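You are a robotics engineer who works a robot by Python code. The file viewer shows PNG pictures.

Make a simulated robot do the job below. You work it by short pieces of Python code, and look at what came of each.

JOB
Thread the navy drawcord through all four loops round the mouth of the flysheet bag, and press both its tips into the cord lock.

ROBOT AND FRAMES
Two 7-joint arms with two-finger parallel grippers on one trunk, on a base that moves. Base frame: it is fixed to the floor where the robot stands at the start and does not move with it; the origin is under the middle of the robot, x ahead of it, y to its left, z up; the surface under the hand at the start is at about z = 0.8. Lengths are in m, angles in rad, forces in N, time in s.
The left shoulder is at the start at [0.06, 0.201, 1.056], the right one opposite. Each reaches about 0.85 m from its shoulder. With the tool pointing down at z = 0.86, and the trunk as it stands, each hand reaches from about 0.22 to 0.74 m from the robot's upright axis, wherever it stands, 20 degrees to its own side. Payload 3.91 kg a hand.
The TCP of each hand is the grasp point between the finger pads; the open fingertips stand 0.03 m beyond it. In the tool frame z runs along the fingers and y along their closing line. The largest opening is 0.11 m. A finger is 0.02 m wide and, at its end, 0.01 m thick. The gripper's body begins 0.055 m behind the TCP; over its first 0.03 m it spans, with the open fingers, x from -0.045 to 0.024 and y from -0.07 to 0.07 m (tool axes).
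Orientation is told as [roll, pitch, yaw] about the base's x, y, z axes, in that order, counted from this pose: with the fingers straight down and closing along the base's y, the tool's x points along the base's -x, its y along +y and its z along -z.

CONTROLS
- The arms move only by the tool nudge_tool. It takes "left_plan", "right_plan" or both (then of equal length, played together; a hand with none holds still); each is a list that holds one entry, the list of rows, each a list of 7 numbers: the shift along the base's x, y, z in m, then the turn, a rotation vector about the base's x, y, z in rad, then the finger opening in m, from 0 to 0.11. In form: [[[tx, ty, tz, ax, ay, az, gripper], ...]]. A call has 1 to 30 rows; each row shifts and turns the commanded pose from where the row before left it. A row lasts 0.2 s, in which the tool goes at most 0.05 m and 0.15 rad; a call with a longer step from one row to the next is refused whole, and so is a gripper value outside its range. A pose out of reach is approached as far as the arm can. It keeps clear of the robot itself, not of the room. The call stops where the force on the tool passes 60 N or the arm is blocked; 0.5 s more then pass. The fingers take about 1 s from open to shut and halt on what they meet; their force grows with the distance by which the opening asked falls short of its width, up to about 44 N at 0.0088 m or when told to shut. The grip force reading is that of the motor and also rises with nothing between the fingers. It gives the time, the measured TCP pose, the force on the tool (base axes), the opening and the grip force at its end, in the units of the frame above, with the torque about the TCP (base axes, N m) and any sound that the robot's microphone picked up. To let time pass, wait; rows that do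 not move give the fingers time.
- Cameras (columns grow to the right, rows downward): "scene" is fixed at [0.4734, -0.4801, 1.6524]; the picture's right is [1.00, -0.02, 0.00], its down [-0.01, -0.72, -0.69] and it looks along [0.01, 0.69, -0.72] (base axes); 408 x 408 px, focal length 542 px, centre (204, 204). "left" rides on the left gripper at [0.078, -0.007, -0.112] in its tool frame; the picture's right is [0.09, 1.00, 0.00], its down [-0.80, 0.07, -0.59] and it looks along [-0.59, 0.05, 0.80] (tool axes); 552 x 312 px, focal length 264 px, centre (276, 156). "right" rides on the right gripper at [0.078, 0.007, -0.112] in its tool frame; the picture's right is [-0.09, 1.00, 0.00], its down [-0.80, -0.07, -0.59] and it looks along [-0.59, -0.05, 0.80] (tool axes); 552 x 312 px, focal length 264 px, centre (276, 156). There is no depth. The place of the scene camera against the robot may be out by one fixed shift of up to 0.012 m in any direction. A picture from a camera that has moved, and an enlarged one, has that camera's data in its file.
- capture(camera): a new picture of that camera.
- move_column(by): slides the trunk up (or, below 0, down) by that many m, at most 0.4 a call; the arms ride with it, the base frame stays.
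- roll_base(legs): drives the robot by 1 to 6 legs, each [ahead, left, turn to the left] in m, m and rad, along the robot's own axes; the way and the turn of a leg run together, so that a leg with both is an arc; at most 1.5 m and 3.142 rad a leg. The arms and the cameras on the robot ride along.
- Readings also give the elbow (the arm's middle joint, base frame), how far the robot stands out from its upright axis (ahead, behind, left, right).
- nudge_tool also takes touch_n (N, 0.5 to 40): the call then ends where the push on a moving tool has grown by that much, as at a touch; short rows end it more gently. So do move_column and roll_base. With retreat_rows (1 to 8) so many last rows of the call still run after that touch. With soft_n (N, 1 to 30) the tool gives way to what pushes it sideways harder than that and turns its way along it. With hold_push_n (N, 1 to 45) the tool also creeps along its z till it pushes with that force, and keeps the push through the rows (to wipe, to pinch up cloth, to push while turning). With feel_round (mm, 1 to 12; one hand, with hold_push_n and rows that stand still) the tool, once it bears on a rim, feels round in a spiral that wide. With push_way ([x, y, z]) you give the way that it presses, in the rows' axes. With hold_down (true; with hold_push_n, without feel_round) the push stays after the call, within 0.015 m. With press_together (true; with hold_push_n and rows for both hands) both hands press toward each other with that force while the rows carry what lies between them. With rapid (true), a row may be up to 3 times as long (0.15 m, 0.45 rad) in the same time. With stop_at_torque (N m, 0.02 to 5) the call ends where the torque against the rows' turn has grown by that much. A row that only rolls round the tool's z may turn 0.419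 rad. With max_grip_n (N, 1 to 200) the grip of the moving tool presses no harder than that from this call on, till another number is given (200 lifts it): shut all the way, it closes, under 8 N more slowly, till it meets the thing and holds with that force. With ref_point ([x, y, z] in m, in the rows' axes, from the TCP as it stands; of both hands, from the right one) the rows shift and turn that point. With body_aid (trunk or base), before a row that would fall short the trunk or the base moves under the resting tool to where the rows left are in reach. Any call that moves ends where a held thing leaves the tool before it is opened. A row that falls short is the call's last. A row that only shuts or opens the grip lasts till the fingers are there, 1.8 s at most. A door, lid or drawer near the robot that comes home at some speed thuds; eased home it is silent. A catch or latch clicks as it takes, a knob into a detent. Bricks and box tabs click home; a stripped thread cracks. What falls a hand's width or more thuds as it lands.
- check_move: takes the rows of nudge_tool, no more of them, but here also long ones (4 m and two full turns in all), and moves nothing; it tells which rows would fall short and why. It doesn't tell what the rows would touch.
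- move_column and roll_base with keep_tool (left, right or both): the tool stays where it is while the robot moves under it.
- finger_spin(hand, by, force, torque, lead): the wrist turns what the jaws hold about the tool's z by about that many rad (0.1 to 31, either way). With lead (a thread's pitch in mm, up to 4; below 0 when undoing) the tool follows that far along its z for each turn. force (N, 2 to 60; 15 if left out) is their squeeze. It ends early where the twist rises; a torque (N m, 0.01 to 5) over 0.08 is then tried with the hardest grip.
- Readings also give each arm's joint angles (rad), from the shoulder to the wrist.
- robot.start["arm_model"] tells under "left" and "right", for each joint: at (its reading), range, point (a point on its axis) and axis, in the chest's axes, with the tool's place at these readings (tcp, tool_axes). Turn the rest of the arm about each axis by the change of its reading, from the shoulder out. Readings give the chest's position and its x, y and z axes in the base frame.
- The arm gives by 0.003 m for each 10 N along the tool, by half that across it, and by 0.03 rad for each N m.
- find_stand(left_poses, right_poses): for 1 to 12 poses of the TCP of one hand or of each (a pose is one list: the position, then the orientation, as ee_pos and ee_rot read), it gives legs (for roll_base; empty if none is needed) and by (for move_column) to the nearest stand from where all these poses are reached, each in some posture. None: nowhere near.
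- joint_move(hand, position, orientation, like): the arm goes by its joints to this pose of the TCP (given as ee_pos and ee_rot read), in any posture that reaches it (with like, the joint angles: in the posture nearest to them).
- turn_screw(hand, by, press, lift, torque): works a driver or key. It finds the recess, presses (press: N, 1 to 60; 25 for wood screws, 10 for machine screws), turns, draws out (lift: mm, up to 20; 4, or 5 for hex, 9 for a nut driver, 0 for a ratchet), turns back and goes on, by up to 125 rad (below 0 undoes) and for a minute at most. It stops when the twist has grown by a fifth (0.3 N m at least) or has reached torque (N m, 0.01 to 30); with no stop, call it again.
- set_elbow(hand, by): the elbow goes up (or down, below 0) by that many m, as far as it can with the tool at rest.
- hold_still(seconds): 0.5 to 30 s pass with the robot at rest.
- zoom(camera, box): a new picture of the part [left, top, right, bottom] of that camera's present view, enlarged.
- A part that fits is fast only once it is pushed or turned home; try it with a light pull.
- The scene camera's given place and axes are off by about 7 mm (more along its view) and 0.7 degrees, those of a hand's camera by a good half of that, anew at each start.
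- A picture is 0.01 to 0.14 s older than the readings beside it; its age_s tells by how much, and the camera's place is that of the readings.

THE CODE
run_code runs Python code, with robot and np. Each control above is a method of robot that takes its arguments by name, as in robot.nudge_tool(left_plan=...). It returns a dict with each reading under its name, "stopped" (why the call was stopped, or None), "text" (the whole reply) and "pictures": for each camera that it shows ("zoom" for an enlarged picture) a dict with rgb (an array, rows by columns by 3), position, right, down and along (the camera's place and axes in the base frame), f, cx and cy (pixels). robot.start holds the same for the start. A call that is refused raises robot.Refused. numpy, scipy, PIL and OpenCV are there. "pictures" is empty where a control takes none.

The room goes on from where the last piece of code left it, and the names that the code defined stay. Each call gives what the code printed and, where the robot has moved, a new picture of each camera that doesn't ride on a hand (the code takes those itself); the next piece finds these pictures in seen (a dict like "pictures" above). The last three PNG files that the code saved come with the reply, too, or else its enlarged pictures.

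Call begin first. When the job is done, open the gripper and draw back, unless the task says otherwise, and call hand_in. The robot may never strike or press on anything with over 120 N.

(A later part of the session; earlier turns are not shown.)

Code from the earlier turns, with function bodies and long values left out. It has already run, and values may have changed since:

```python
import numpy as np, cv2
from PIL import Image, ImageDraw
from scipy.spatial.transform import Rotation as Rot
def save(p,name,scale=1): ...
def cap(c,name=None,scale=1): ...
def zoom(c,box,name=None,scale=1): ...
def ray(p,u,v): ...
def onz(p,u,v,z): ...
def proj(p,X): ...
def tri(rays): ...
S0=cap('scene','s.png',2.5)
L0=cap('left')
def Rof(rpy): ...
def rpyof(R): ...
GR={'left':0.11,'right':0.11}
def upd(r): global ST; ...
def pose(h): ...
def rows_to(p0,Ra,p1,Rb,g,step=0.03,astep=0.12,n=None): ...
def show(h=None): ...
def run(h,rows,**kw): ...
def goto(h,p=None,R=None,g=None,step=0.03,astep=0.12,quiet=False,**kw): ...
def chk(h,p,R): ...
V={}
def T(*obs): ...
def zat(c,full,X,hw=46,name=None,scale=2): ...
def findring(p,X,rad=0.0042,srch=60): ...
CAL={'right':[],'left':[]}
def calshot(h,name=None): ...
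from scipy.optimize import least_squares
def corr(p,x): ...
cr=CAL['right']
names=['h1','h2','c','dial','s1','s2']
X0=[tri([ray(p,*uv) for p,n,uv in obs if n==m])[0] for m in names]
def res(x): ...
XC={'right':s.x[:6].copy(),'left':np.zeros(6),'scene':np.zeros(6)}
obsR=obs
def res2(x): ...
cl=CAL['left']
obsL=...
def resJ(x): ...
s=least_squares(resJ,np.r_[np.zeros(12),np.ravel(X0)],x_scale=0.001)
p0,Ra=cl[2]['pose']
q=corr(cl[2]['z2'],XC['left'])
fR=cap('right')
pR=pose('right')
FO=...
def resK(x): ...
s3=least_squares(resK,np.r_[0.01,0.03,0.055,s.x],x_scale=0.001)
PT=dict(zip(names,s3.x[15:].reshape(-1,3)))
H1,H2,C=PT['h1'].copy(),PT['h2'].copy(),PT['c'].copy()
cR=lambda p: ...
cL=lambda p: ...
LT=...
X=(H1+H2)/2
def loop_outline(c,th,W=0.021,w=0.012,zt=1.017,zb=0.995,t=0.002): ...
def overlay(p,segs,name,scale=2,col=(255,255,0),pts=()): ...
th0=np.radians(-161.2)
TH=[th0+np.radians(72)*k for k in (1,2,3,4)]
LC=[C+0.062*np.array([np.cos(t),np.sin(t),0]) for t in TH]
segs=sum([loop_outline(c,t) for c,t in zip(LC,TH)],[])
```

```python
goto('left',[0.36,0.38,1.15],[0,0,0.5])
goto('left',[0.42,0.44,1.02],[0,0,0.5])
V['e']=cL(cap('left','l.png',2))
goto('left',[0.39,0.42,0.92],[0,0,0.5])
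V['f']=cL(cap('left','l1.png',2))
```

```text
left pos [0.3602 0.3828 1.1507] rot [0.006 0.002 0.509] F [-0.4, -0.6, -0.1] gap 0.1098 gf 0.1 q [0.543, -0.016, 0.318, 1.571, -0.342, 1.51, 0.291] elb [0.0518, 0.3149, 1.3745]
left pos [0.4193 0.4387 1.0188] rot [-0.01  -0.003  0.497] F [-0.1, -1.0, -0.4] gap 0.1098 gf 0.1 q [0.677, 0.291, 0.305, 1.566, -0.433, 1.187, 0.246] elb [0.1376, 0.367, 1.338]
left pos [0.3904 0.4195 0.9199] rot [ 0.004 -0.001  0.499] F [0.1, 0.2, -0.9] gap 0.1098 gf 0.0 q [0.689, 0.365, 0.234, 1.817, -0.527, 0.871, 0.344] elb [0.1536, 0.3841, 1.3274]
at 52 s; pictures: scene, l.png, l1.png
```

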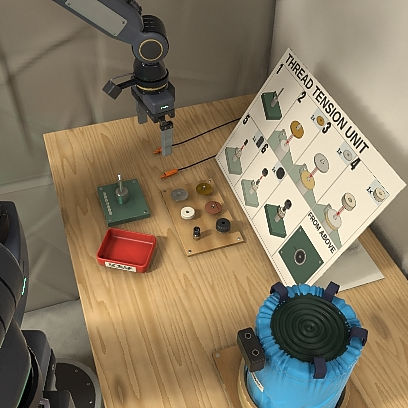

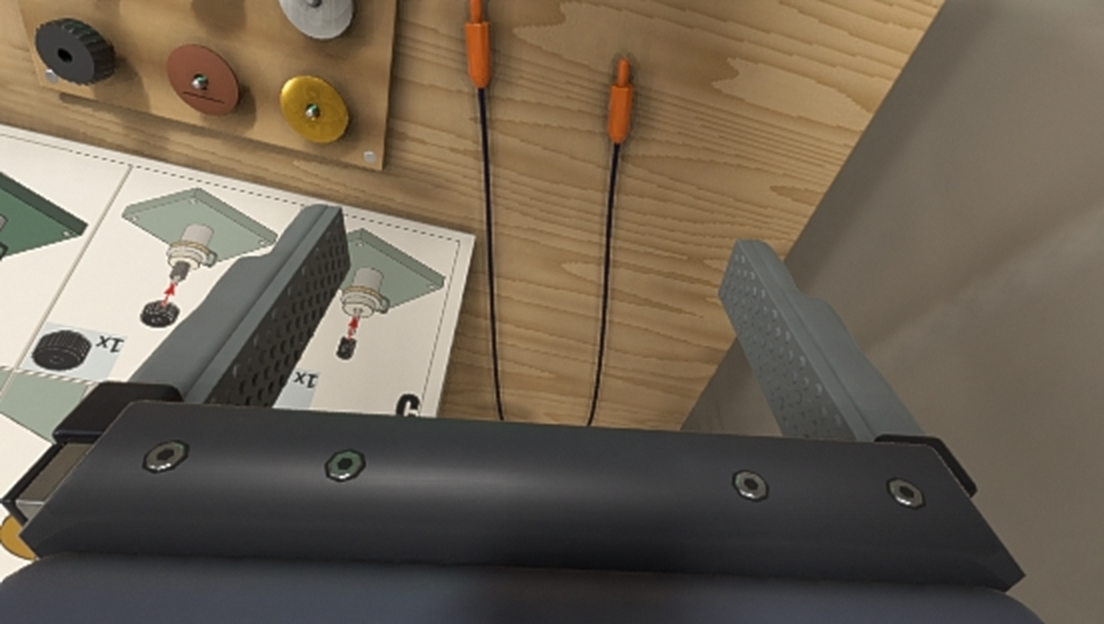

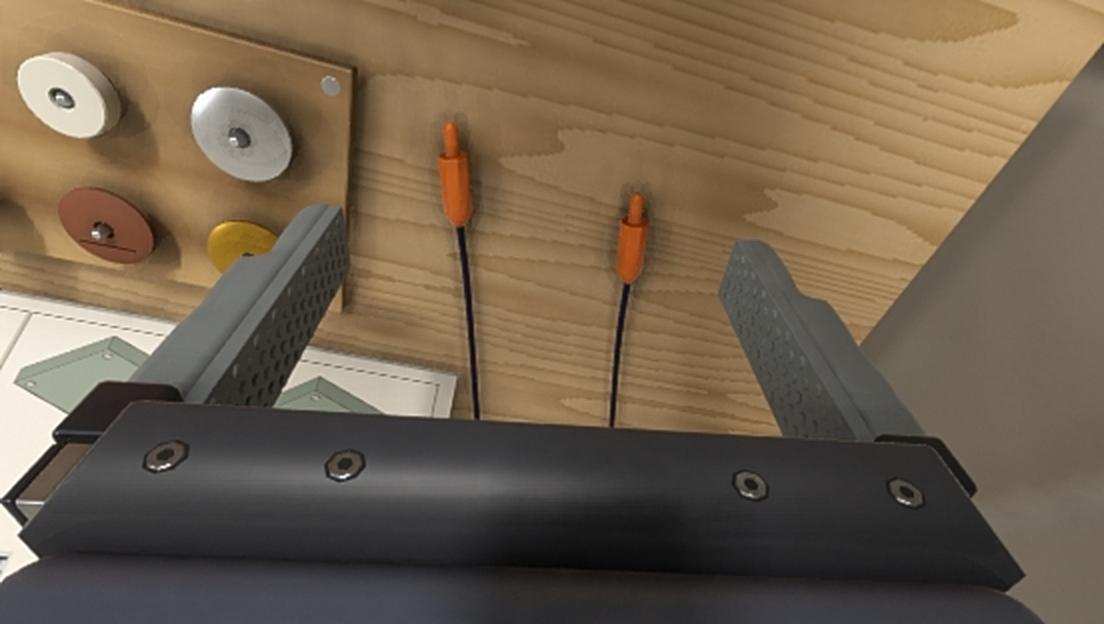

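```python
V['f1']=cL(zoom('left',[205,50,345,150],'z1.png',2))
goto('left',[0.42,0.44,0.90],[0,0,1.4])
V['g']=cL(cap('left','l.png',2))
V['g1']=cL(zat('left',V['g'],[0.42,0.435,0.815],110,'z2.png'))
```

```text
left pos [0.4196 0.4404 0.9008] rot [0.004 0.003 1.402] F [-0.2, 0.3, 0.4] gap 0.1098 gf 0.0 q [0.546, 0.473, 0.03, 1.679, -0.422, 0.859, 1.14] elb [0.1923, 0.3776, 1.3108]
at 55 s; pictures: scene, z1.png, l.png, z2.png
```

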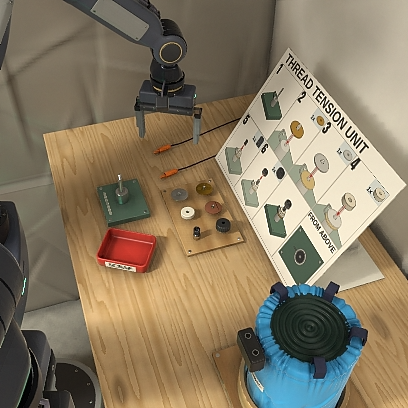

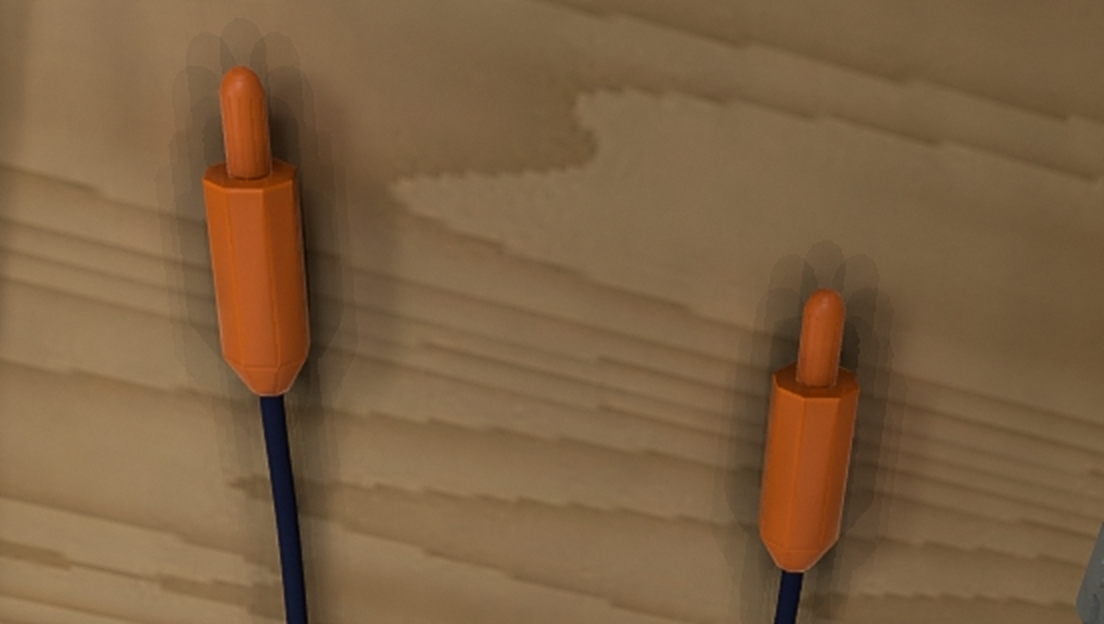

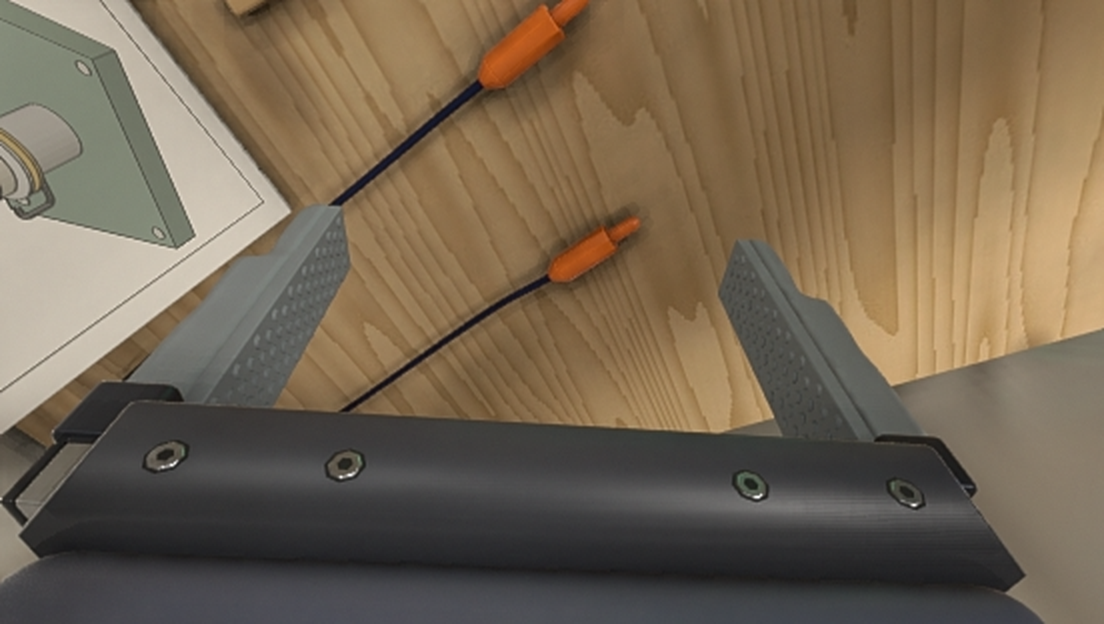

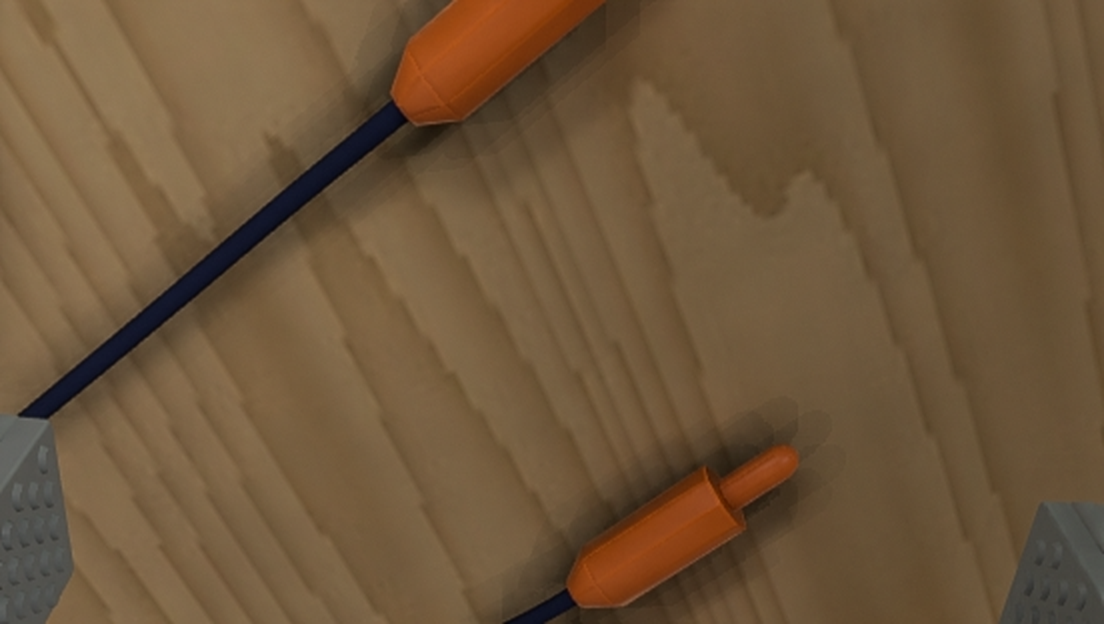

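```python
nA=T((V['f1'],824,289,2),(V['g1'],798,455,2),(V['e'],625,57,2))
sA=T((V['f1'],817,381,2),(V['g1'],727,497,2))
rA=T((V['f1'],792,569,2),(V['g1'],575,594,2),(V['e'],617,142,2))
print(nA,sA,rA,np.linalg.norm(nA[0]-sA[0]),np.linalg.norm(nA[0]-rA[0]))
rB=T((V['f1'],271,393,2),(V['g1'],402,108,2),(V['e'],481,88,2));print(rB)
zz=0.813
P=lambda u,v,z=zz:onz(V['f1'],u/2,v/2,z)
print('B nose',P(240,67),'shoulder',P(250,176),'taper',P(266,355),'rear',P(271,393))
print('len',[np.linalg.norm(P(240,67)-x) for x in (P(250,176),P(266,355),P(271,393))],'dia',np.linalg.norm(P(204,182)-P(298,172)),np.linalg.norm(P(224,130)-P(268,127)),np.linalg.norm(P(271,500)-P(294,498)))
print('A nose',P(824,289),P(817,381),P(792,569))
print('screw',T((V['e'],369,157,2),(cL(L0),255,137,1)))
zq=cL(zoom('left',[0,0,552,312]))
L0c=cL(L0)
pts=[(281,112),(300,145),(318,178),(326,192),(336,196),(348,194),(354,186),(352,175),(338,143),(320,108)]
Q=np.array([onz(L0c,u,v,0.81) for u,v in pts]);print(Q,np.linalg.norm(np.diff(Q,axis=0),axis=1).sum())
```

```text
(array([0.3824, 0.4646, 0.8059]), array([2.1077, 1.2289, 1.2252])) (array([0.3935, 0.4712, 0.807 ]), array([0.9355, 0.9355])) (array([0.4212, 0.4899, 0.8063]), array([1.2762, 0.8899, 1.248 ])) 0.012973896084372692 0.04636744747382429
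(array([0.44  , 0.4076, 0.8052]), array([1.5712, 1.0309, 1.7355]))
B nose [0.3975 0.3802 0.813 ] shoulder [0.4092 0.3877 0.813 ] taper [0.4307 0.4015 0.813 ] rear [0.4355 0.4048 0.813 ]
len [np.float64(0.01389164170098114), np.float64(0.039372573905345584), np.float64(0.04526195723523473)] dia 0.012332753076391282 0.005625117685147838 0.003426138040219124
A nose [0.3798 0.4594 0.813 ] [0.3911 0.4675 0.813 ] [0.4179 0.4848 0.813 ]
screw (array([0.552 , 0.3592, 0.7414]), array([8.7259, 8.7259]))
[[0.4409 0.406  0.81  ]
 [0.5241 0.4611 0.81  ]
 [0.6247 0.5249 0.81  ]
 [0.6738 0.5571 0.81  ]
 [0.6867 0.5884 0.81  ]
 [0.6758 0.6198 0.81  ]
 [0.6443 0.6279 0.81  ]
 [0.606  0.6116 0.81  ]
 [0.5098 0.5504 0.81  ]
 [0.4231 0.4892 0.81  ]] 0.6390530277457538
at 55 s; pictures: 111_zoom.png
```

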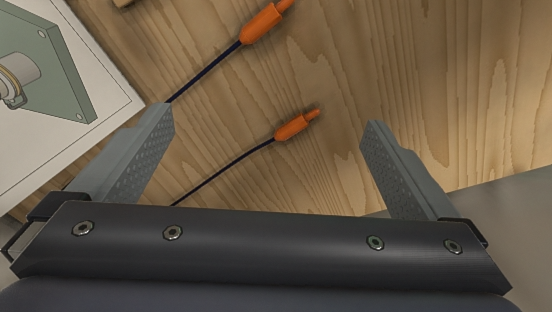

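```python
cc=lambda h,p:corr(p,XC[h])
def tip_parts(n,d):
    d=d/np.linalg.norm(d);a=np.cross(d,[0,0,1.]) if abs(d[2])<0.9 else np.cross(d,[1.,0,0]);a/=np.linalg.norm(a);b=np.cross(d,a)
    t=np.linspace(0,2*np.pi,16,endpoint=False);ring=np.outer(np.cos(t),a)+np.outer(np.sin(t),b)
    mk=lambda L:np.concatenate([n-d*s+ring*r for s,r in L])
    return [mk([(0,0.0003),(0.0004,0.0015),(0.0012,0.0024),(0.0029,0.0029),(0.014,0.0029)]),mk([(0.014,0.0063),(0.040,0.0063),(0.046,0.003)])]
def projN(p,X):
    d=X-p['position'];z=d@p['along']
    return np.c_[p['cx']+p['f']*(d@p['right'])/z,p['cy']+p['f']*(d@p['down'])/z]
def hull(p,X):
    uv=projN(p,X).astype(np.float32);return cv2.convexHull(uv)[:,0]
def draw_hulls(p,parts,name,scale=2,segs=(),pts=(),col=(0,255,255)):
    im=overlay(p,segs,None,scale,pts=pts);d=ImageDraw.Draw(im)
    for X in parts:
        h=hull(p,X)*scale;d.line([tuple(x) for x in h]+[tuple(h[0])],fill=col,width=1)
    if name: im.save(name)
    return im
def settle(h,p,R,tol=0.0008,n=3,**kw):
    R=np.array(R); R=Rof(R) if R.shape==(3,) else R
    for i in range(n):
        r=goto(h,p,R,quiet=True,**kw)
        p0,Ra=pose(h)
        if r['stopped'] or (np.linalg.norm(p0-p)<tol and Rot.from_matrix(R@Ra.T).magnitude()<0.01): break
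    show(h); return r
nose=nA[0].copy();nose[2]=0.806;dA=nA[0]-rA[0];dA[2]=0;dA/=np.linalg.norm(dA)
yawA=np.arctan2(-dA[1],-dA[0]);print(yawA)
pg=nose-dA*0.042;pg[2]=0.86
GR['left']=0.035
settle('left',pg,[0,0,yawA])
f=cL(cap('left'));z=cL(zat('left',f,nose-dA*0.025,110))
V['h']=z
draw_hulls(z,tip_parts(nose,dA),'o1.png');
```

```text
0.5774358985518233
left pos [0.4156 0.4844 0.8578] rot [ 0.001 -0.002  0.575] F [0.0, 0.2, 0.2] gap 0.0349 gf 0.1 q [0.777, 0.588, 0.197, 1.597, -0.545, 0.826, 0.297] elb [0.1941, 0.421, 1.2753]
at 58 s; pictures: scene, o1.png
```

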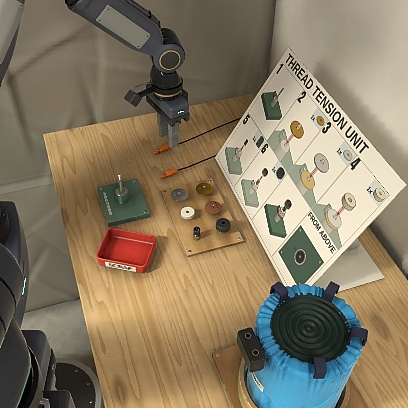

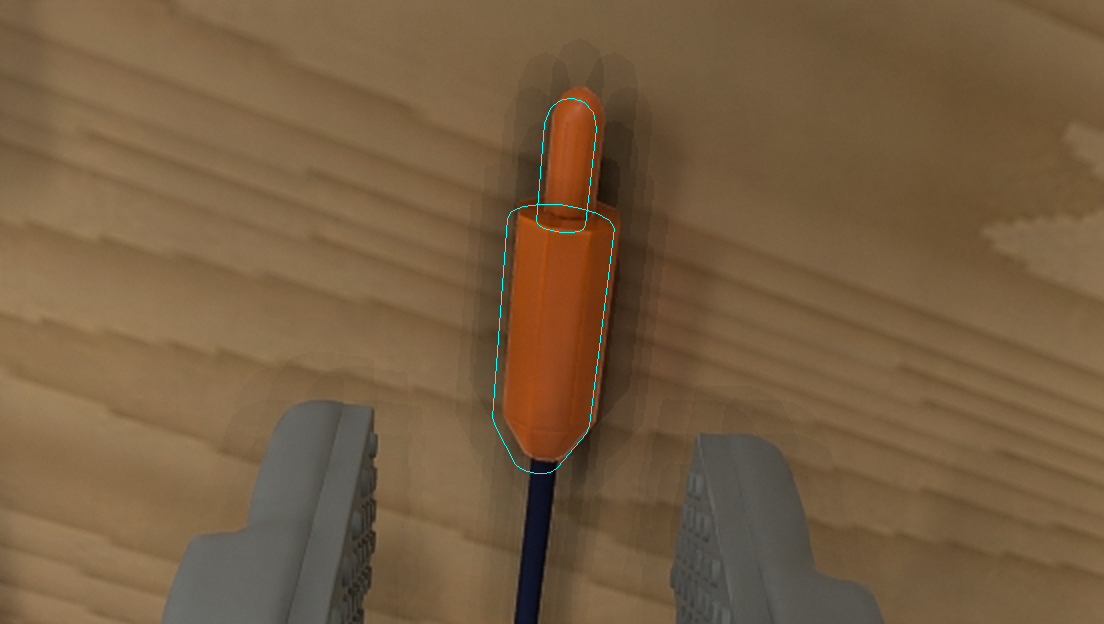

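```python
print(pg)
def nud(h,d=(0,0,0),rv=(0,0,0),g=None,n=1,wait=0,**kw):
    if g is not None: GR[h]=g
    rows=[[*map(float,np.array(d)/n),*map(float,np.array(rv)/n),float(GR[h])]]*n+[[0,0,0,0,0,0,float(GR[h])]]*wait
    return run(h,rows,**kw)
for d in [(0,0,0),(0,0,0),(0,0.002,0),(0,0,0),(0,0,0.002),(0,0,0),(0.002,0,0),(-0.002,0,0),(0,0,0.01),(0,0,-0.01)]:
    r=nud('left',d);print(d,r['time_s'],r['left_ee_pos'],r['left_ee_rot'],r['chest position'])
r=upd(robot.hold_still(seconds=1));print(r['left_ee_pos'],r['left_ee_rot'])
```

```text
[0.4176 0.4875 0.86  ]
(0, 0, 0) 57.9 [0.4156, 0.4846, 0.8579] [0.001, -0.002, 0.575] [0.0021, 0.0007, 1.0557]
(0, 0, 0) 58.2 [0.4156, 0.4848, 0.858] [0.001, -0.002, 0.575] [0.0021, 0.0007, 1.0557]
(0, 0.002, 0) 58.7 [0.4165, 0.4877, 0.8567] [0.002, -0.002, 0.575] [0.0021, 0.0008, 1.0557]
(0, 0, 0) 59.0 [0.4165, 0.4877, 0.8567] [0.001, -0.002, 0.575] [0.0021, 0.0007, 1.0557]
(0, 0, 0.002) 59.5 [0.4151, 0.4878, 0.8594] [0.002, -0.002, 0.575] [0.0021, 0.0007, 1.0557]
(0, 0, 0) 59.8 [0.4152, 0.4878, 0.8594] [0.002, -0.002, 0.575] [0.0021, 0.0007, 1.0557]
(0.002, 0, 0) 60.4 [0.4172, 0.4874, 0.8583] [0.001, -0.002, 0.575] [0.0022, 0.0008, 1.0557]
(-0.002, 0, 0) 61.1 [0.4162, 0.4882, 0.8583] [0.002, -0.002, 0.575] [0.0021, 0.0007, 1.0557]
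(0, 0, 0.01) 61.8 [0.4162, 0.4876, 0.8688] [0.002, -0.002, 0.575] [0.0021, 0.0007, 1.0557]
(0, 0, -0.01) 62.5 [0.4159, 0.4892, 0.8595] [0.001, -0.002, 0.575] [0.0021, 0.0008, 1.0557]
[0.4154, 0.4888, 0.859] [0.002, -0.002, 0.575]
at 63 s; pictures: scene
```

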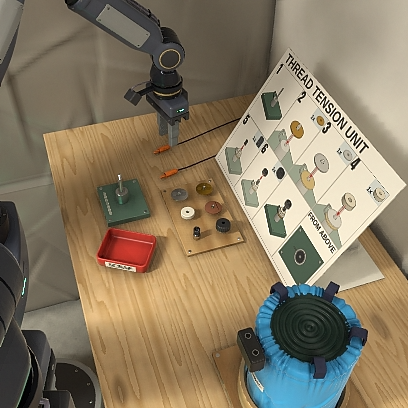

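```python
def omask(p):
    im=p['rgb'].astype(float);r,g,b=im[...,0],im[...,1],im[...,2]
    return (r>60)&(g<0.6*r)&(b<0.36*r)
box=[176,10,396,134]
cmd=np.zeros(3);out=[]
for d in [(0,0,0),(0,0.002,0),(0,-0.002,0),(0.002,0,0),(-0.002,0,0),(0,0,0.003),(0,0,-0.003),(0.001,0,0),(-0.001,0,0),(0,0.001,0),(0,-0.001,0),(0,0,0)]:
    r=nud('left',d,wait=2);cmd+=d
    z=cL(zoom('left',box));m=omask(z);v,u=np.nonzero(m)
    X=onz(z,u.mean()+.5,v.mean()+.5,0.806)
    p=np.array(r['left_ee_pos'])
    print(cmd*1000,'read',((p-pg)*1000).round(1),'obj',((X-nose)*1000).round(1)[:2],'px',round(u.mean(),1),round(v.mean(),1),m.sum())
save(z,'z.png')
```

```text
[0. 0. 0.] read [-2.2  1.3 -1. ] obj [18.4 12. ] px 243.3 183.3 7300
[0. 2. 0.] read [-0.8  2.9 -0.3] obj [17.1 13.4] px 238.0 175.6 7453
[0. 0. 0.] read [-1.2 -0.5 -1.9] obj [18.6 12.6] px 244.3 181.8 7330
[2. 0. 0.] read [ 0.4  0.2 -0.1] obj [18.8 13.2] px 248.6 174.7 7441
[0. 0. 0.] read [-1.1  0.3 -1.6] obj [18.4 13.7] px 242.7 179.7 7372
[0. 0. 3.] read [-1.4  0.1  1.2] obj [17.8 12. ] px 247.2 175.8 7191
[0. 0. 0.] read [ 0.3  0.  -0.8] obj [18.3 12.8] px 245.3 178.8 7346
[1. 0. 0.] read [ 0.4 -0.1 -0.8] obj [18.3 12.8] px 245.6 178.9 7331
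[0. 0. 0.] read [-1.  -0.1 -1.4] obj [17.8 11.7] px 243.9 179.8 7414
[0. 1. 0.] read [-3.4  1.2 -0.5] obj [17.2 12.8] px 238.3 181.9 7325
[0. 0. 0.] read [-2.4  0.6 -0.9] obj [17.5 12.7] px 242.2 180.1 7323
[0. 0. 0.] read [-2.5  0.5 -1. ] obj [17.6 12.7] px 242.1 180.6 7326
at 72 s; pictures: scene, z.png
```

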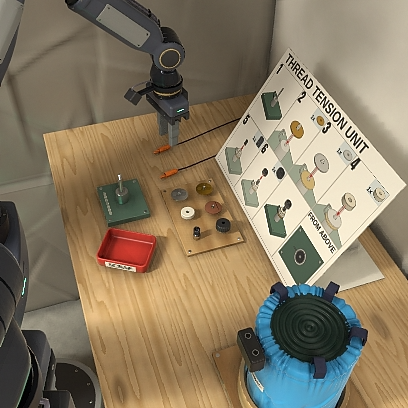

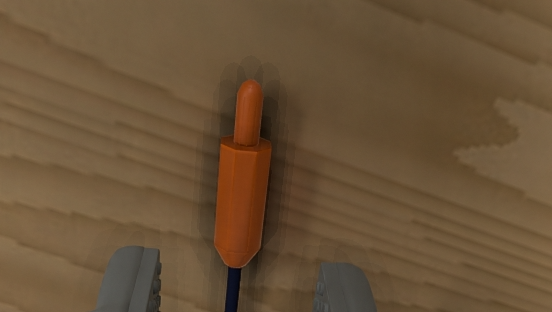

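```python
EST={h:list(pose(h)) for h in ('left','right')}
EST['left'][0]=pg+np.array([-0.0013,0.0002,-0.0012])
def run(h,rows,**kw):
    r=None
    for i in range(0,len(rows),30):
        ch=rows[i:i+30]
        r=upd(robot.nudge_tool(**{h+'_plan':[ch]},**kw))
        p,R=EST[h];p=p.copy();L=0
        for w in ch:
            p=p+np.array(w[:3]);R=Rot.from_rotvec(w[3:6]).as_matrix()@R;L+=np.linalg.norm(w[:3])+0.1*np.linalg.norm(w[3:6])
        pm,Rm=pose(h);e=pm-p;er=Rot.from_matrix(Rm@R.T).as_rotvec()
        k=0.0 if L==0 else (0.2 if L<0.03 else 0.4)
        if r['stopped'] or np.linalg.norm(e)>0.004 or np.linalg.norm(er)>0.025 or 'ref_point' in kw:
            if not r['stopped']: print('  (estimate reset: off by',(e*1000).round(1),er.round(3),')')
            k=1
        EST[h]=[p+k*e,Rot.from_rotvec(k*er).as_matrix()@R]
        if r['stopped']: print('STOPPED',r['stopped']); break
    for l in r['text'].split('\n'):
        if any(w in l.lower() for w in ('sound','heard','click','thud','short','microph')): print('  !',l)
    return r
def sync(h=None):
    for hh in ([h] if h else ['left','right']): EST[hh]=list(pose(hh))
def goto(h,p=None,R=None,g=None,step=0.03,astep=0.12,quiet=False,**kw):
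    p0,Ra=EST[h]
    if p is None: p=p0
    if R is None: R=Ra
    R=np.array(R)
    if R.shape==(3,): R=Rof(R)
    if g is not None: GR[h]=g
    r=run(h,rows_to(p0,Ra,p,R,GR[h],step,astep),**kw)
    if not quiet: show(h)
    return r
nose=nose+np.array([-0.0010,0.0004,0])
pg=nose-dA*0.042;pg[2]=0.842
goto('left',pg,[0,0,yawA])
r=nud('left',(0,0,-0.016),n=16,touch_n=2.0);print(r['text'])
```

```text
left pos [0.4145 0.4884 0.8413] rot [0.001 0.    0.583] F [-0.2, 0.3, 0.1] gap 0.0349 gf 0.0 q [0.796, 0.621, 0.202, 1.592, -0.567, 0.801, 0.312] elb [0.199, 0.4285, 1.2676]
STOPPED stopped in row 14 (left hand): the force on the tool changed by as much as was asked; the commanded pose now lies on the row's line, as far along as the tool got
time_s: 75.8
left_ee_pos: [0.4167, 0.4888, 0.8301]
left_ee_rot: [0.003, 0.002, 0.578]
left_wrist_force: [0.9, -0.1, 0.6]
left_moment: [0.02, 0.06, 0.03]
left_finger_gap: 0.0349
left_grasp_force: 0.1
left_joint angles: [0.794, 0.651, 0.194, 1.583, -0.576, 0.78, 0.314]
left_elbow: [0.2056, 0.4314, 1.2572]
right_ee_pos: [0.3505, -0.3554, 1.2213]
right_ee_rot: [-0.005, 0.008, 0.002]
right_wrist_force: [0.2, 1.0, -0.5]
right_moment: [0.02, 0.03, 0.01]
right_finger_gap: 0.1097
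right_grasp_force: 0.1
right_joint angles: [-0.433, -0.051, -0.464, 1.41, -0.384, 1.756, -0.106]
right_elbow: [0.0458, -0.3237, 1.3702]
left joints allow a turn about the tool's z of: [3.665, -3.84]
trunk travel left (down, up): [-0.5, 0.09]
robot x, y, heading: [-0.0021, 0.0021, -0.001]
stands out: [0.469, 0.287, 0.549, 0.426]
chest position: [0.0021, 0.0008, 1.0555]
chest axes: [[1.0, 0.0, -0.0014], [0.0, 1.0, -0.0004], [0.0014, 0.0004, 1.0]]
stopped in row 14 (left hand): the force on the tool changed by as much as was asked; the commanded pose now lies on the row's line, as far along as the tool got
at 76 s; pictures: scene
```

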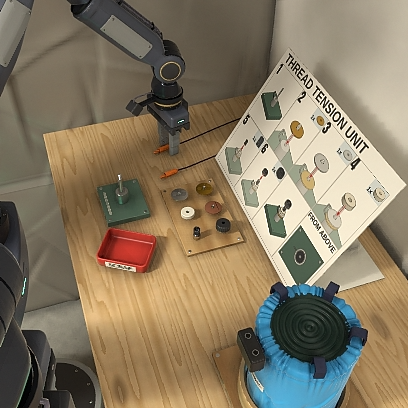

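```python
nud('left',(0,0,0.0015),g=0.022,wait=4);show('left')
def fitsil(p,n0,d0,free,occl=None,verbose=True,prior=None):
    # fit tip silhouette to orange mask; free: list of (kind,vec) kind 't' shift or 'r' rotation about body centre
    from scipy.optimize import minimize
    m=omask(p).astype(np.float32);m=cv2.morphologyEx(m,cv2.MORPH_CLOSE,np.ones((3,3)))
    valid=np.ones_like(m) if occl is None else (~occl).astype(np.float32)
    def ap(x):
        n,d=np.array(n0,float),np.array(d0,float)
        for (k,v),a in zip(free,x):
            if k=='t': n=n+np.array(v)*a*0.001
            else:
                c=n-d*0.027;d=Rot.from_rotvec(np.array(v)*a*0.04).apply(d);n=c+d*0.027
        return n,d
    def rend(n,d):
        im=np.zeros(m.shape,np.uint8)
        for X in tip_parts(n,d): cv2.fillConvexPoly(im,((hull(p,X)-0.5)*16).round().astype(np.int32),255,cv2.LINE_AA,4)
        return im/255.
    def cost(x):
        r=rend(*ap(x));return (np.abs(r-m)*valid).sum()/m.sum()
    x=np.zeros(len(free))
    for sc in (3,1):
        o=minimize(cost,x,method='Nelder-Mead',options=dict(initial_simplex=np.vstack([x,x+np.eye(len(x))*sc]),xatol=0.03,fatol=1e-4,maxfev=500));x=o.x
    if verbose: print('fit',x.round(2),'cost',round(o.fun,3))
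    return ap(x)
def intool(h,X,ps=None):
    p0,Ra=ps or pose(h);return (np.array(X)-p0)@Ra
z=cL(zoom('left',[176,40,396,164]))
n,d=fitsil(z,nose,dA,[('t',(1,0,0)),('t',(0,1,0)),('r',(0,0,1))])
print(n,d,intool('left',n),d@pose('left')[1])
draw_hulls(z,tip_parts(n,d),'o1.png');
```

```text
left pos [0.4153 0.4866 0.8315] rot [0.003 0.004 0.578] F [0.5, 0.4, -0.1] gap 0.0218 gf 0.0 q [0.792, 0.648, 0.194, 1.587, -0.574, 0.782, 0.316] elb [0.202, 0.4301, 1.2577]
fit [-0.09 -0.51  0.07] cost 0.143
[0.3813 0.4644 0.806 ] [-0.8363 -0.5482  0.    ] [ 0.0405 -0.0001  0.0257] [ 1.     -0.0023  0.004 ]
at 77 s; pictures: scene, o1.png
```

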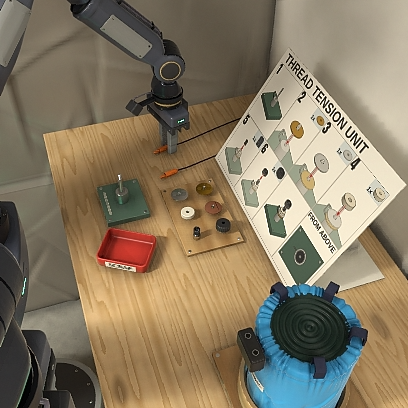

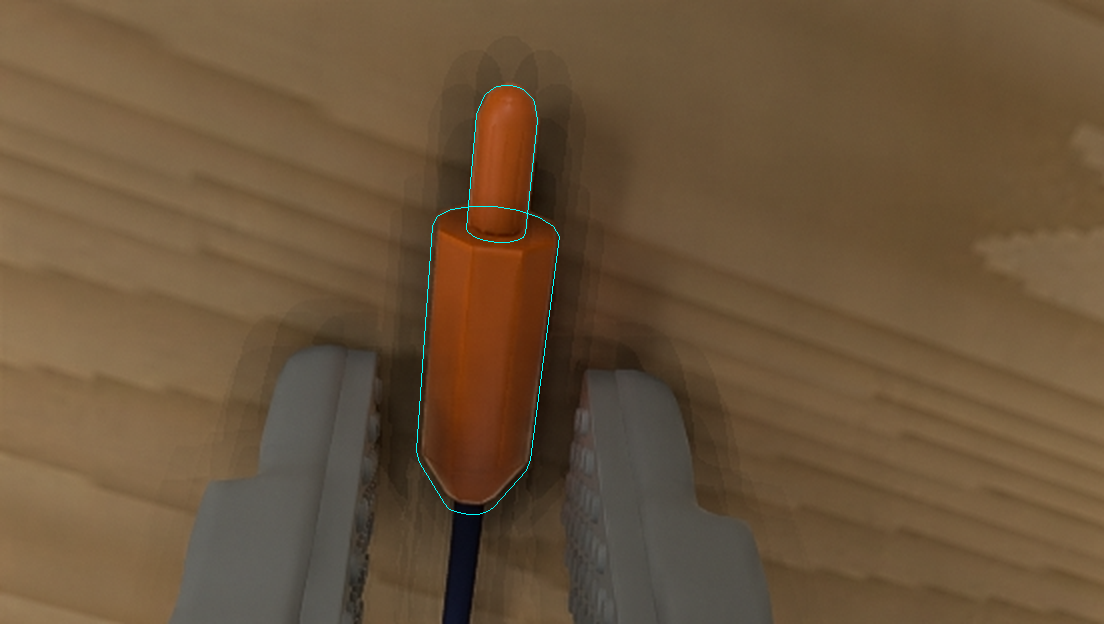

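```python
def tip_parts(n,d):
    d=d/np.linalg.norm(d);a=np.cross(d,[0,0,1.]) if abs(d[2])<0.9 else np.cross(d,[1.,0,0]);a/=np.linalg.norm(a);b=np.cross(d,a)
    t=np.linspace(0,2*np.pi,16,endpoint=False);ring=np.outer(np.cos(t),a)+np.outer(np.sin(t),b)
    mk=lambda L:np.concatenate([n-d*s+ring*r for s,r in L])
    return [mk([(0,0.0003),(0.0004,0.0014),(0.0012,0.0023),(0.0029,0.0028),(0.014,0.0028)]),mk([(0.014,0.0059),(0.0395,0.0059),(0.045,0.0028)])]
r=nud('left',g=0.0,wait=5,max_grip_n=20);show('left')
goto('left',EST['left'][0]+[0,0,0.06])
z=cL(zoom('left',[176,40,396,164]))
p0,Ra=pose('left');nT=np.array([0.0405,0,0.0257]);dT=np.array([1.,0,0])
draw_hulls(z,tip_parts(p0+Ra@nT,Ra@dT),'o1.png');
zoom('scene',[130,90,260,220],'z.png',2);
```

```text
left pos [0.4159 0.4879 0.8318] rot [0.001 0.007 0.579] F [-0.7, -0.4, -0.4] gap 0.0113 gf 18.8 q [0.791, 0.649, 0.194, 1.583, -0.572, 0.789, 0.314] elb [0.2015, 0.4339, 1.2588]
left pos [0.4172 0.4861 0.8933] rot [0.002 0.004 0.58 ] F [0.1, -0.5, -0.7] gap 0.0113 gf 18.7 q [0.775, 0.525, 0.223, 1.576, -0.513, 0.916, 0.276] elb [0.1816, 0.413, 1.2895]
at 80 s; pictures: scene, o1.png, z.png
```

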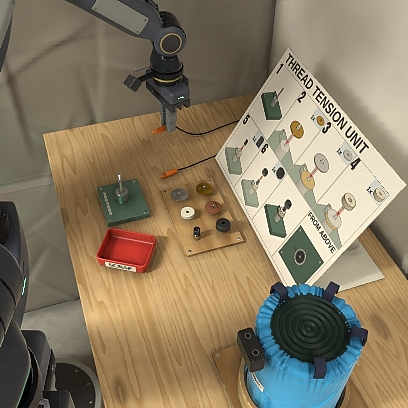

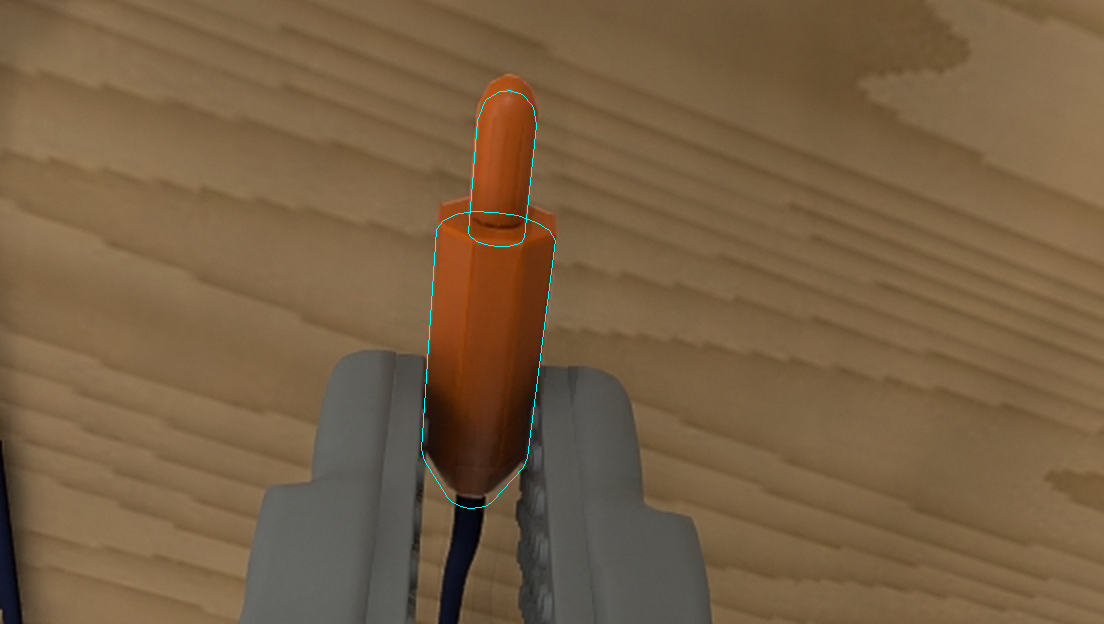

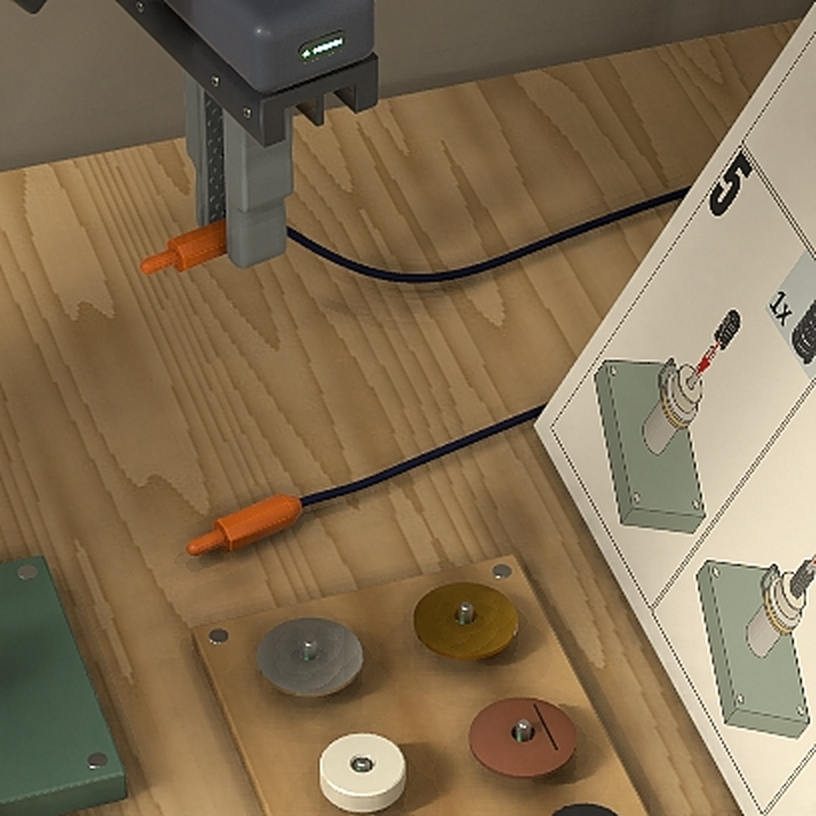

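```python
e1=onz(S0,45,133,0.8);e2=onz(S0,104,408,0.8);print(e1,e2)
u=(e2-e1)/np.linalg.norm(e2-e1);nrm=np.array([-u[1],u[0],0]);print(nrm,np.degrees(np.arctan2(nrm[1],nrm[0])),'bag behind edge',(C-e1)@nrm,'edge from axis',e1@nrm)
goto('left',[0.45,0.51,1.10],step=0.015)
upd(robot.move_column(by=0.085));sync();show()
goto('left',[0.45,0.51,1.25],[0,0,-0.9],step=0.015)
Rhi=Rot.from_rotvec(np.array([np.cos(-0.9),np.sin(-0.9),0])*1.2).as_matrix()@Rof([0,0,-0.9]);print(Rhi)
print(chk('left',[0.44,0.5,1.6],Rhi))
```

```text
[0.0994 0.5847 0.8   ] [ 0.3207 -0.1147  0.8   ]
[0.9534 0.3016 0.    ] 17.55579589941804 bag behind edge 0.29934414575361 edge from axis 0.27112953221972713
left pos [0.4494 0.5104 1.0983] rot [0.002 0.008 0.579] F [-0.3, 0.6, 1.4] gap 0.0113 gf 18.6 q [0.674, 0.405, 0.298, 1.091, -0.438, 1.527, 0.164] elb [0.1656, 0.3868, 1.3175]
left pos [0.45   0.511  1.1824] rot [0.002 0.008 0.579] F [0.5, -0.1, 0.3] gap 0.0113 gf 18.7 q [0.674, 0.405, 0.302, 1.093, -0.44, 1.525, 0.168] elb [0.1644, 0.3861, 1.4042]
right pos [ 0.3509 -0.3554  1.3052] rot [-0.005  0.008  0.002] F [-0.6, 0.1, -0.1] gap 0.1097 gf 0.0 q [-0.428, -0.049, -0.461, 1.415, -0.384, 1.751, -0.106] elb [0.0468, -0.3219, 1.454]
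left pos [0.4491 0.5098 1.2516] rot [-0.006 -0.006 -0.897] F [-1.0, 0.3, 0.8] gap 0.0113 gf 18.4 q [0.707, 0.422, 0.49, 0.88, -0.532, 1.758, -1.295] elb [0.1643, 0.3919, 1.4012]
[[-0.6216  0.2838  0.7301]
 [ 0.7833  0.2252  0.5794]
 [ 0.      0.932  -0.3624]]
every row is in reach
at 89 s; pictures: scene
```

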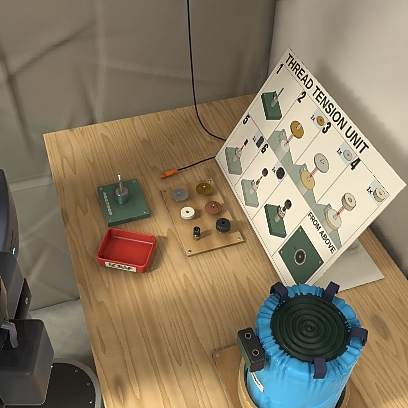

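```python
print(chk('right',[0.45,-0.15,1.25],[0,-1.3,1.1]))
goto('right',[0.45,-0.15,1.25],[0,-1.3,1.1])
f=cR(cap('right'));Image.fromarray(f['rgb'][::-1,::-1]).resize((1104,624),Image.LANCZOS).save('r.png')
```

```text
every row is in reach
right pos [ 0.451  -0.1512  1.2503] rot [ 0.009 -1.306  1.09 ] F [0.3, -0.3, 0.5] gap 0.1097 gf 0.1 q [-0.768, 0.147, -1.065, 1.957, 1.246, 1.18, -2.056] elb [0.094, -0.2848, 1.4649]
at 93 s; pictures: scene, r.png
```

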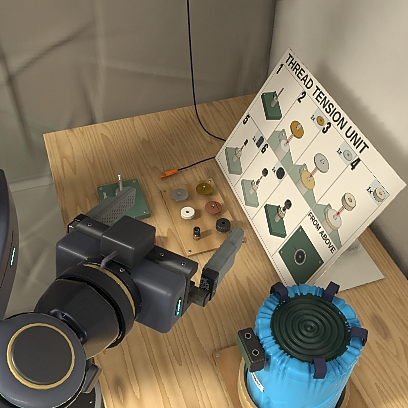

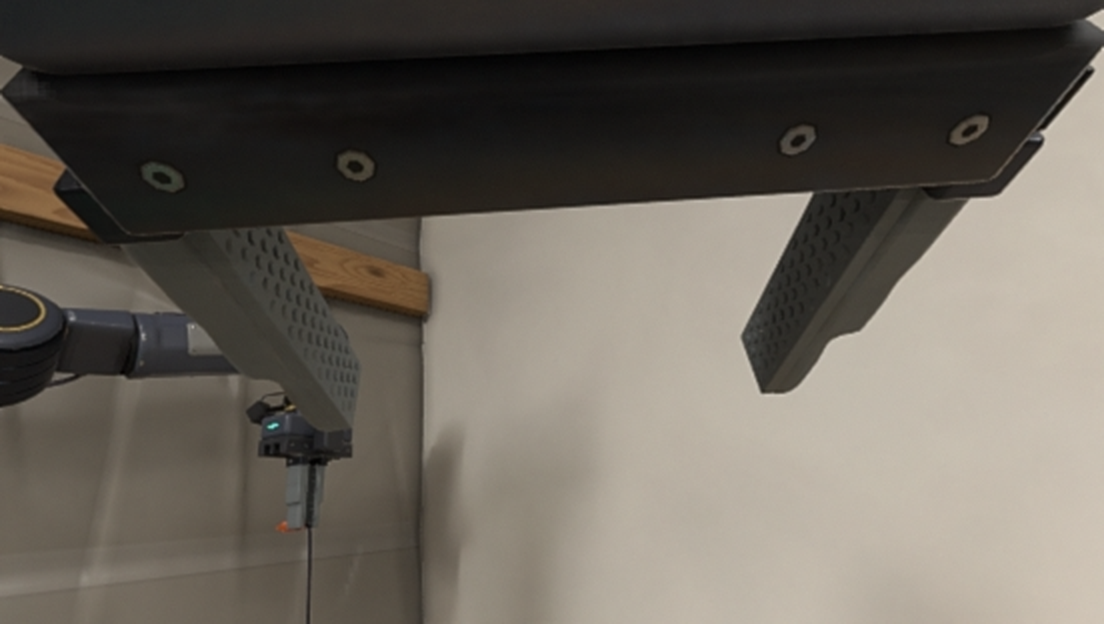

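```python
goto('right',[0.33,-0.36,1.28],[0,0,0])
Rmid=Rot.from_rotvec(np.array([np.cos(-0.9),np.sin(-0.9),0])*0.7).as_matrix()@Rof([0,0,-0.9])
goto('left',[0.45,0.49,1.44],Rmid,step=0.012)
zoom('scene',[130,60,290,220],'z.png',2)
goto('left',[0.43,0.47,1.53],Rhi,step=0.006)
zoom('scene',[130,60,290,220],'z1.png',2)
goto('left',[0.43,0.47,1.62],Rhi,step=0.008)
zoom('scene',[130,40,290,200],'z2.png',2);
```

```text
right pos [ 0.3289 -0.3613  1.2822] rot [-0.003  0.001  0.001] F [0.2, 0.4, 0.7] gap 0.1097 gf 0.0 q [-0.342, -0.129, -0.391, 1.545, -0.405, 1.688, -0.099] elb [0.0171, -0.3293, 1.4479]
left pos [0.45   0.4907 1.4392] rot [ 0.7   -0.003 -0.902] F [-0.1, -0.4, -0.5] gap 0.0113 gf 18.9 q [0.599, 0.068, 0.524, 0.967, -0.675, 1.386, -1.232] elb [0.0807, 0.3293, 1.4557]
left pos [0.4298 0.4694 1.5294] rot [ 1.198  0.003 -0.898] F [0.1, 0.0, 0.7] gap 0.0113 gf 18.4 q [0.679, -0.19, 0.552, 1.208, -0.756, 0.923, -1.114] elb [0.0105, 0.2778, 1.4652]
left pos [0.4325 0.469  1.6189] rot [ 1.195 -0.001 -0.9  ] F [0.3, 0.8, 0.1] gap 0.0113 gf 19.0 q [0.461, 0.084, 0.846, 0.658, -1.171, 1.356, -1.222] elb [0.0857, 0.3287, 1.4524]
at 108 s; pictures: scene, z.png, z1.png, z2.png
```

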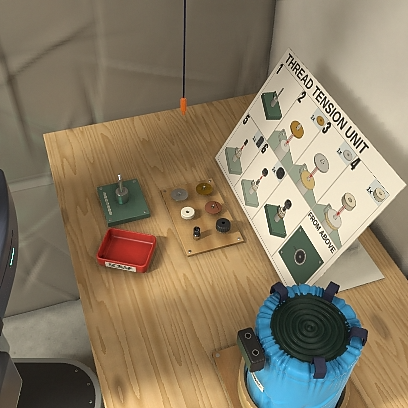

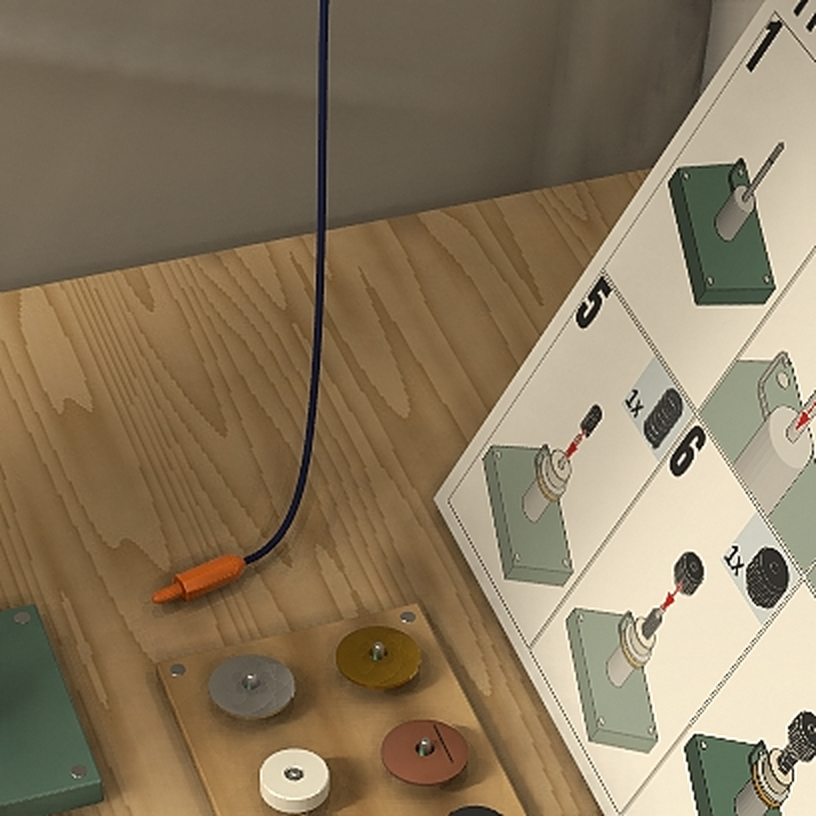

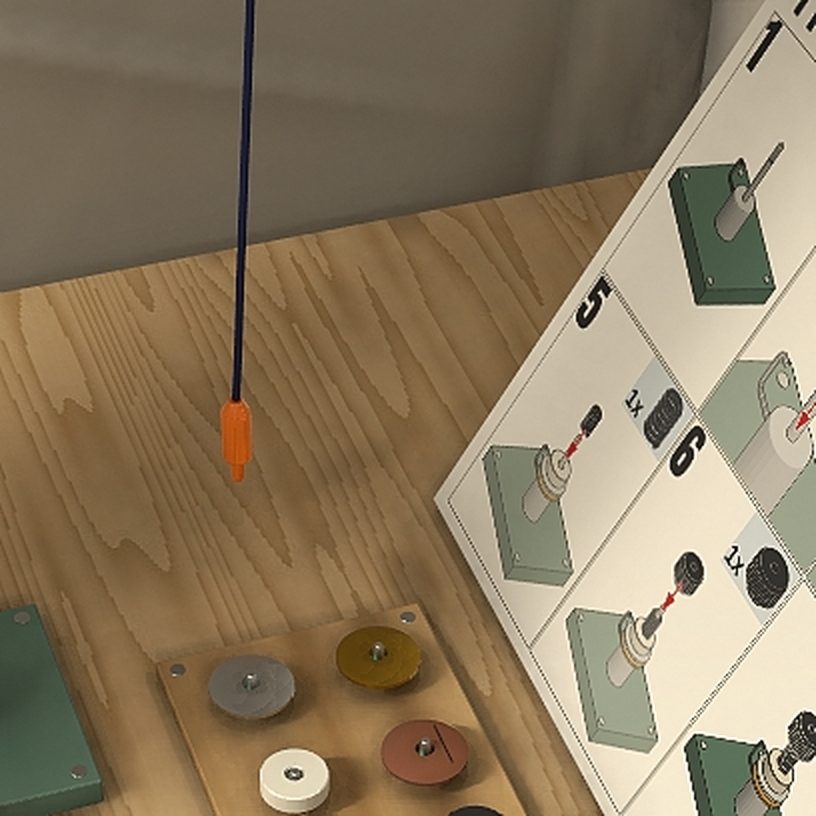

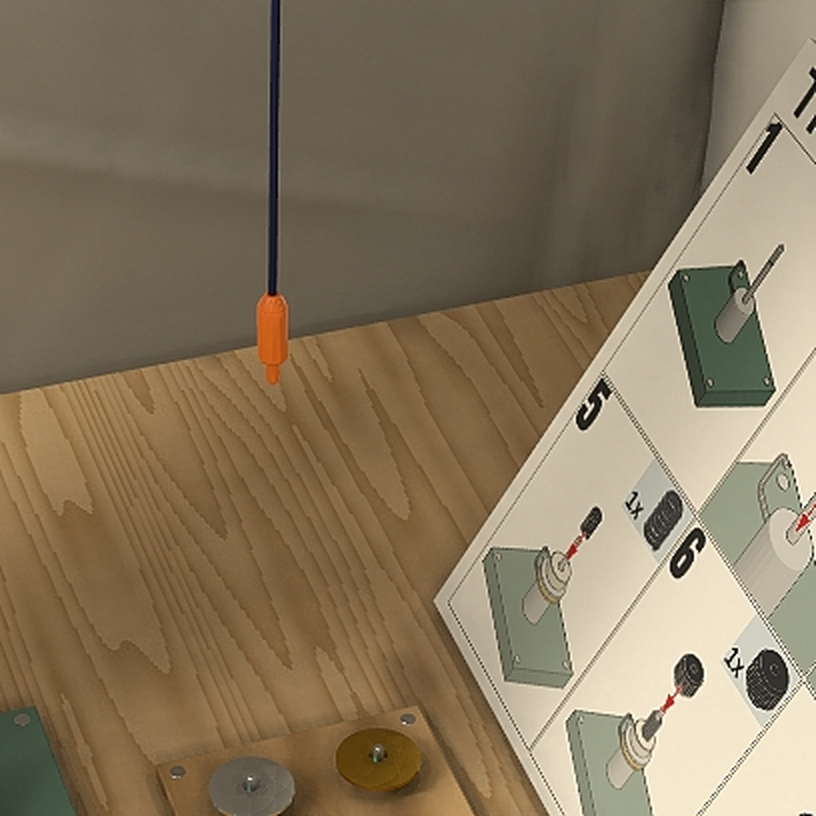

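```python
print(chk('right',[0.17,-0.55,1.05],[0,0.0,0.5]))
goto('right',[0.17,-0.55,1.05],[0,0.0,0.5])
f=cR(cap('right','r.png',2));V['floor']=f
```

```text
every row is in reach
right pos [ 0.169  -0.5521  1.0505] rot [0.005 0.001 0.499] F [-1.0, -0.1, 0.4] gap 0.1097 gf 0.1 q [-0.651, -0.264, -1.662, 1.874, -0.525, 0.99, -1.314] elb [-0.0142, -0.3618, 1.4277]
at 112 s; pictures: scene, r.png
```

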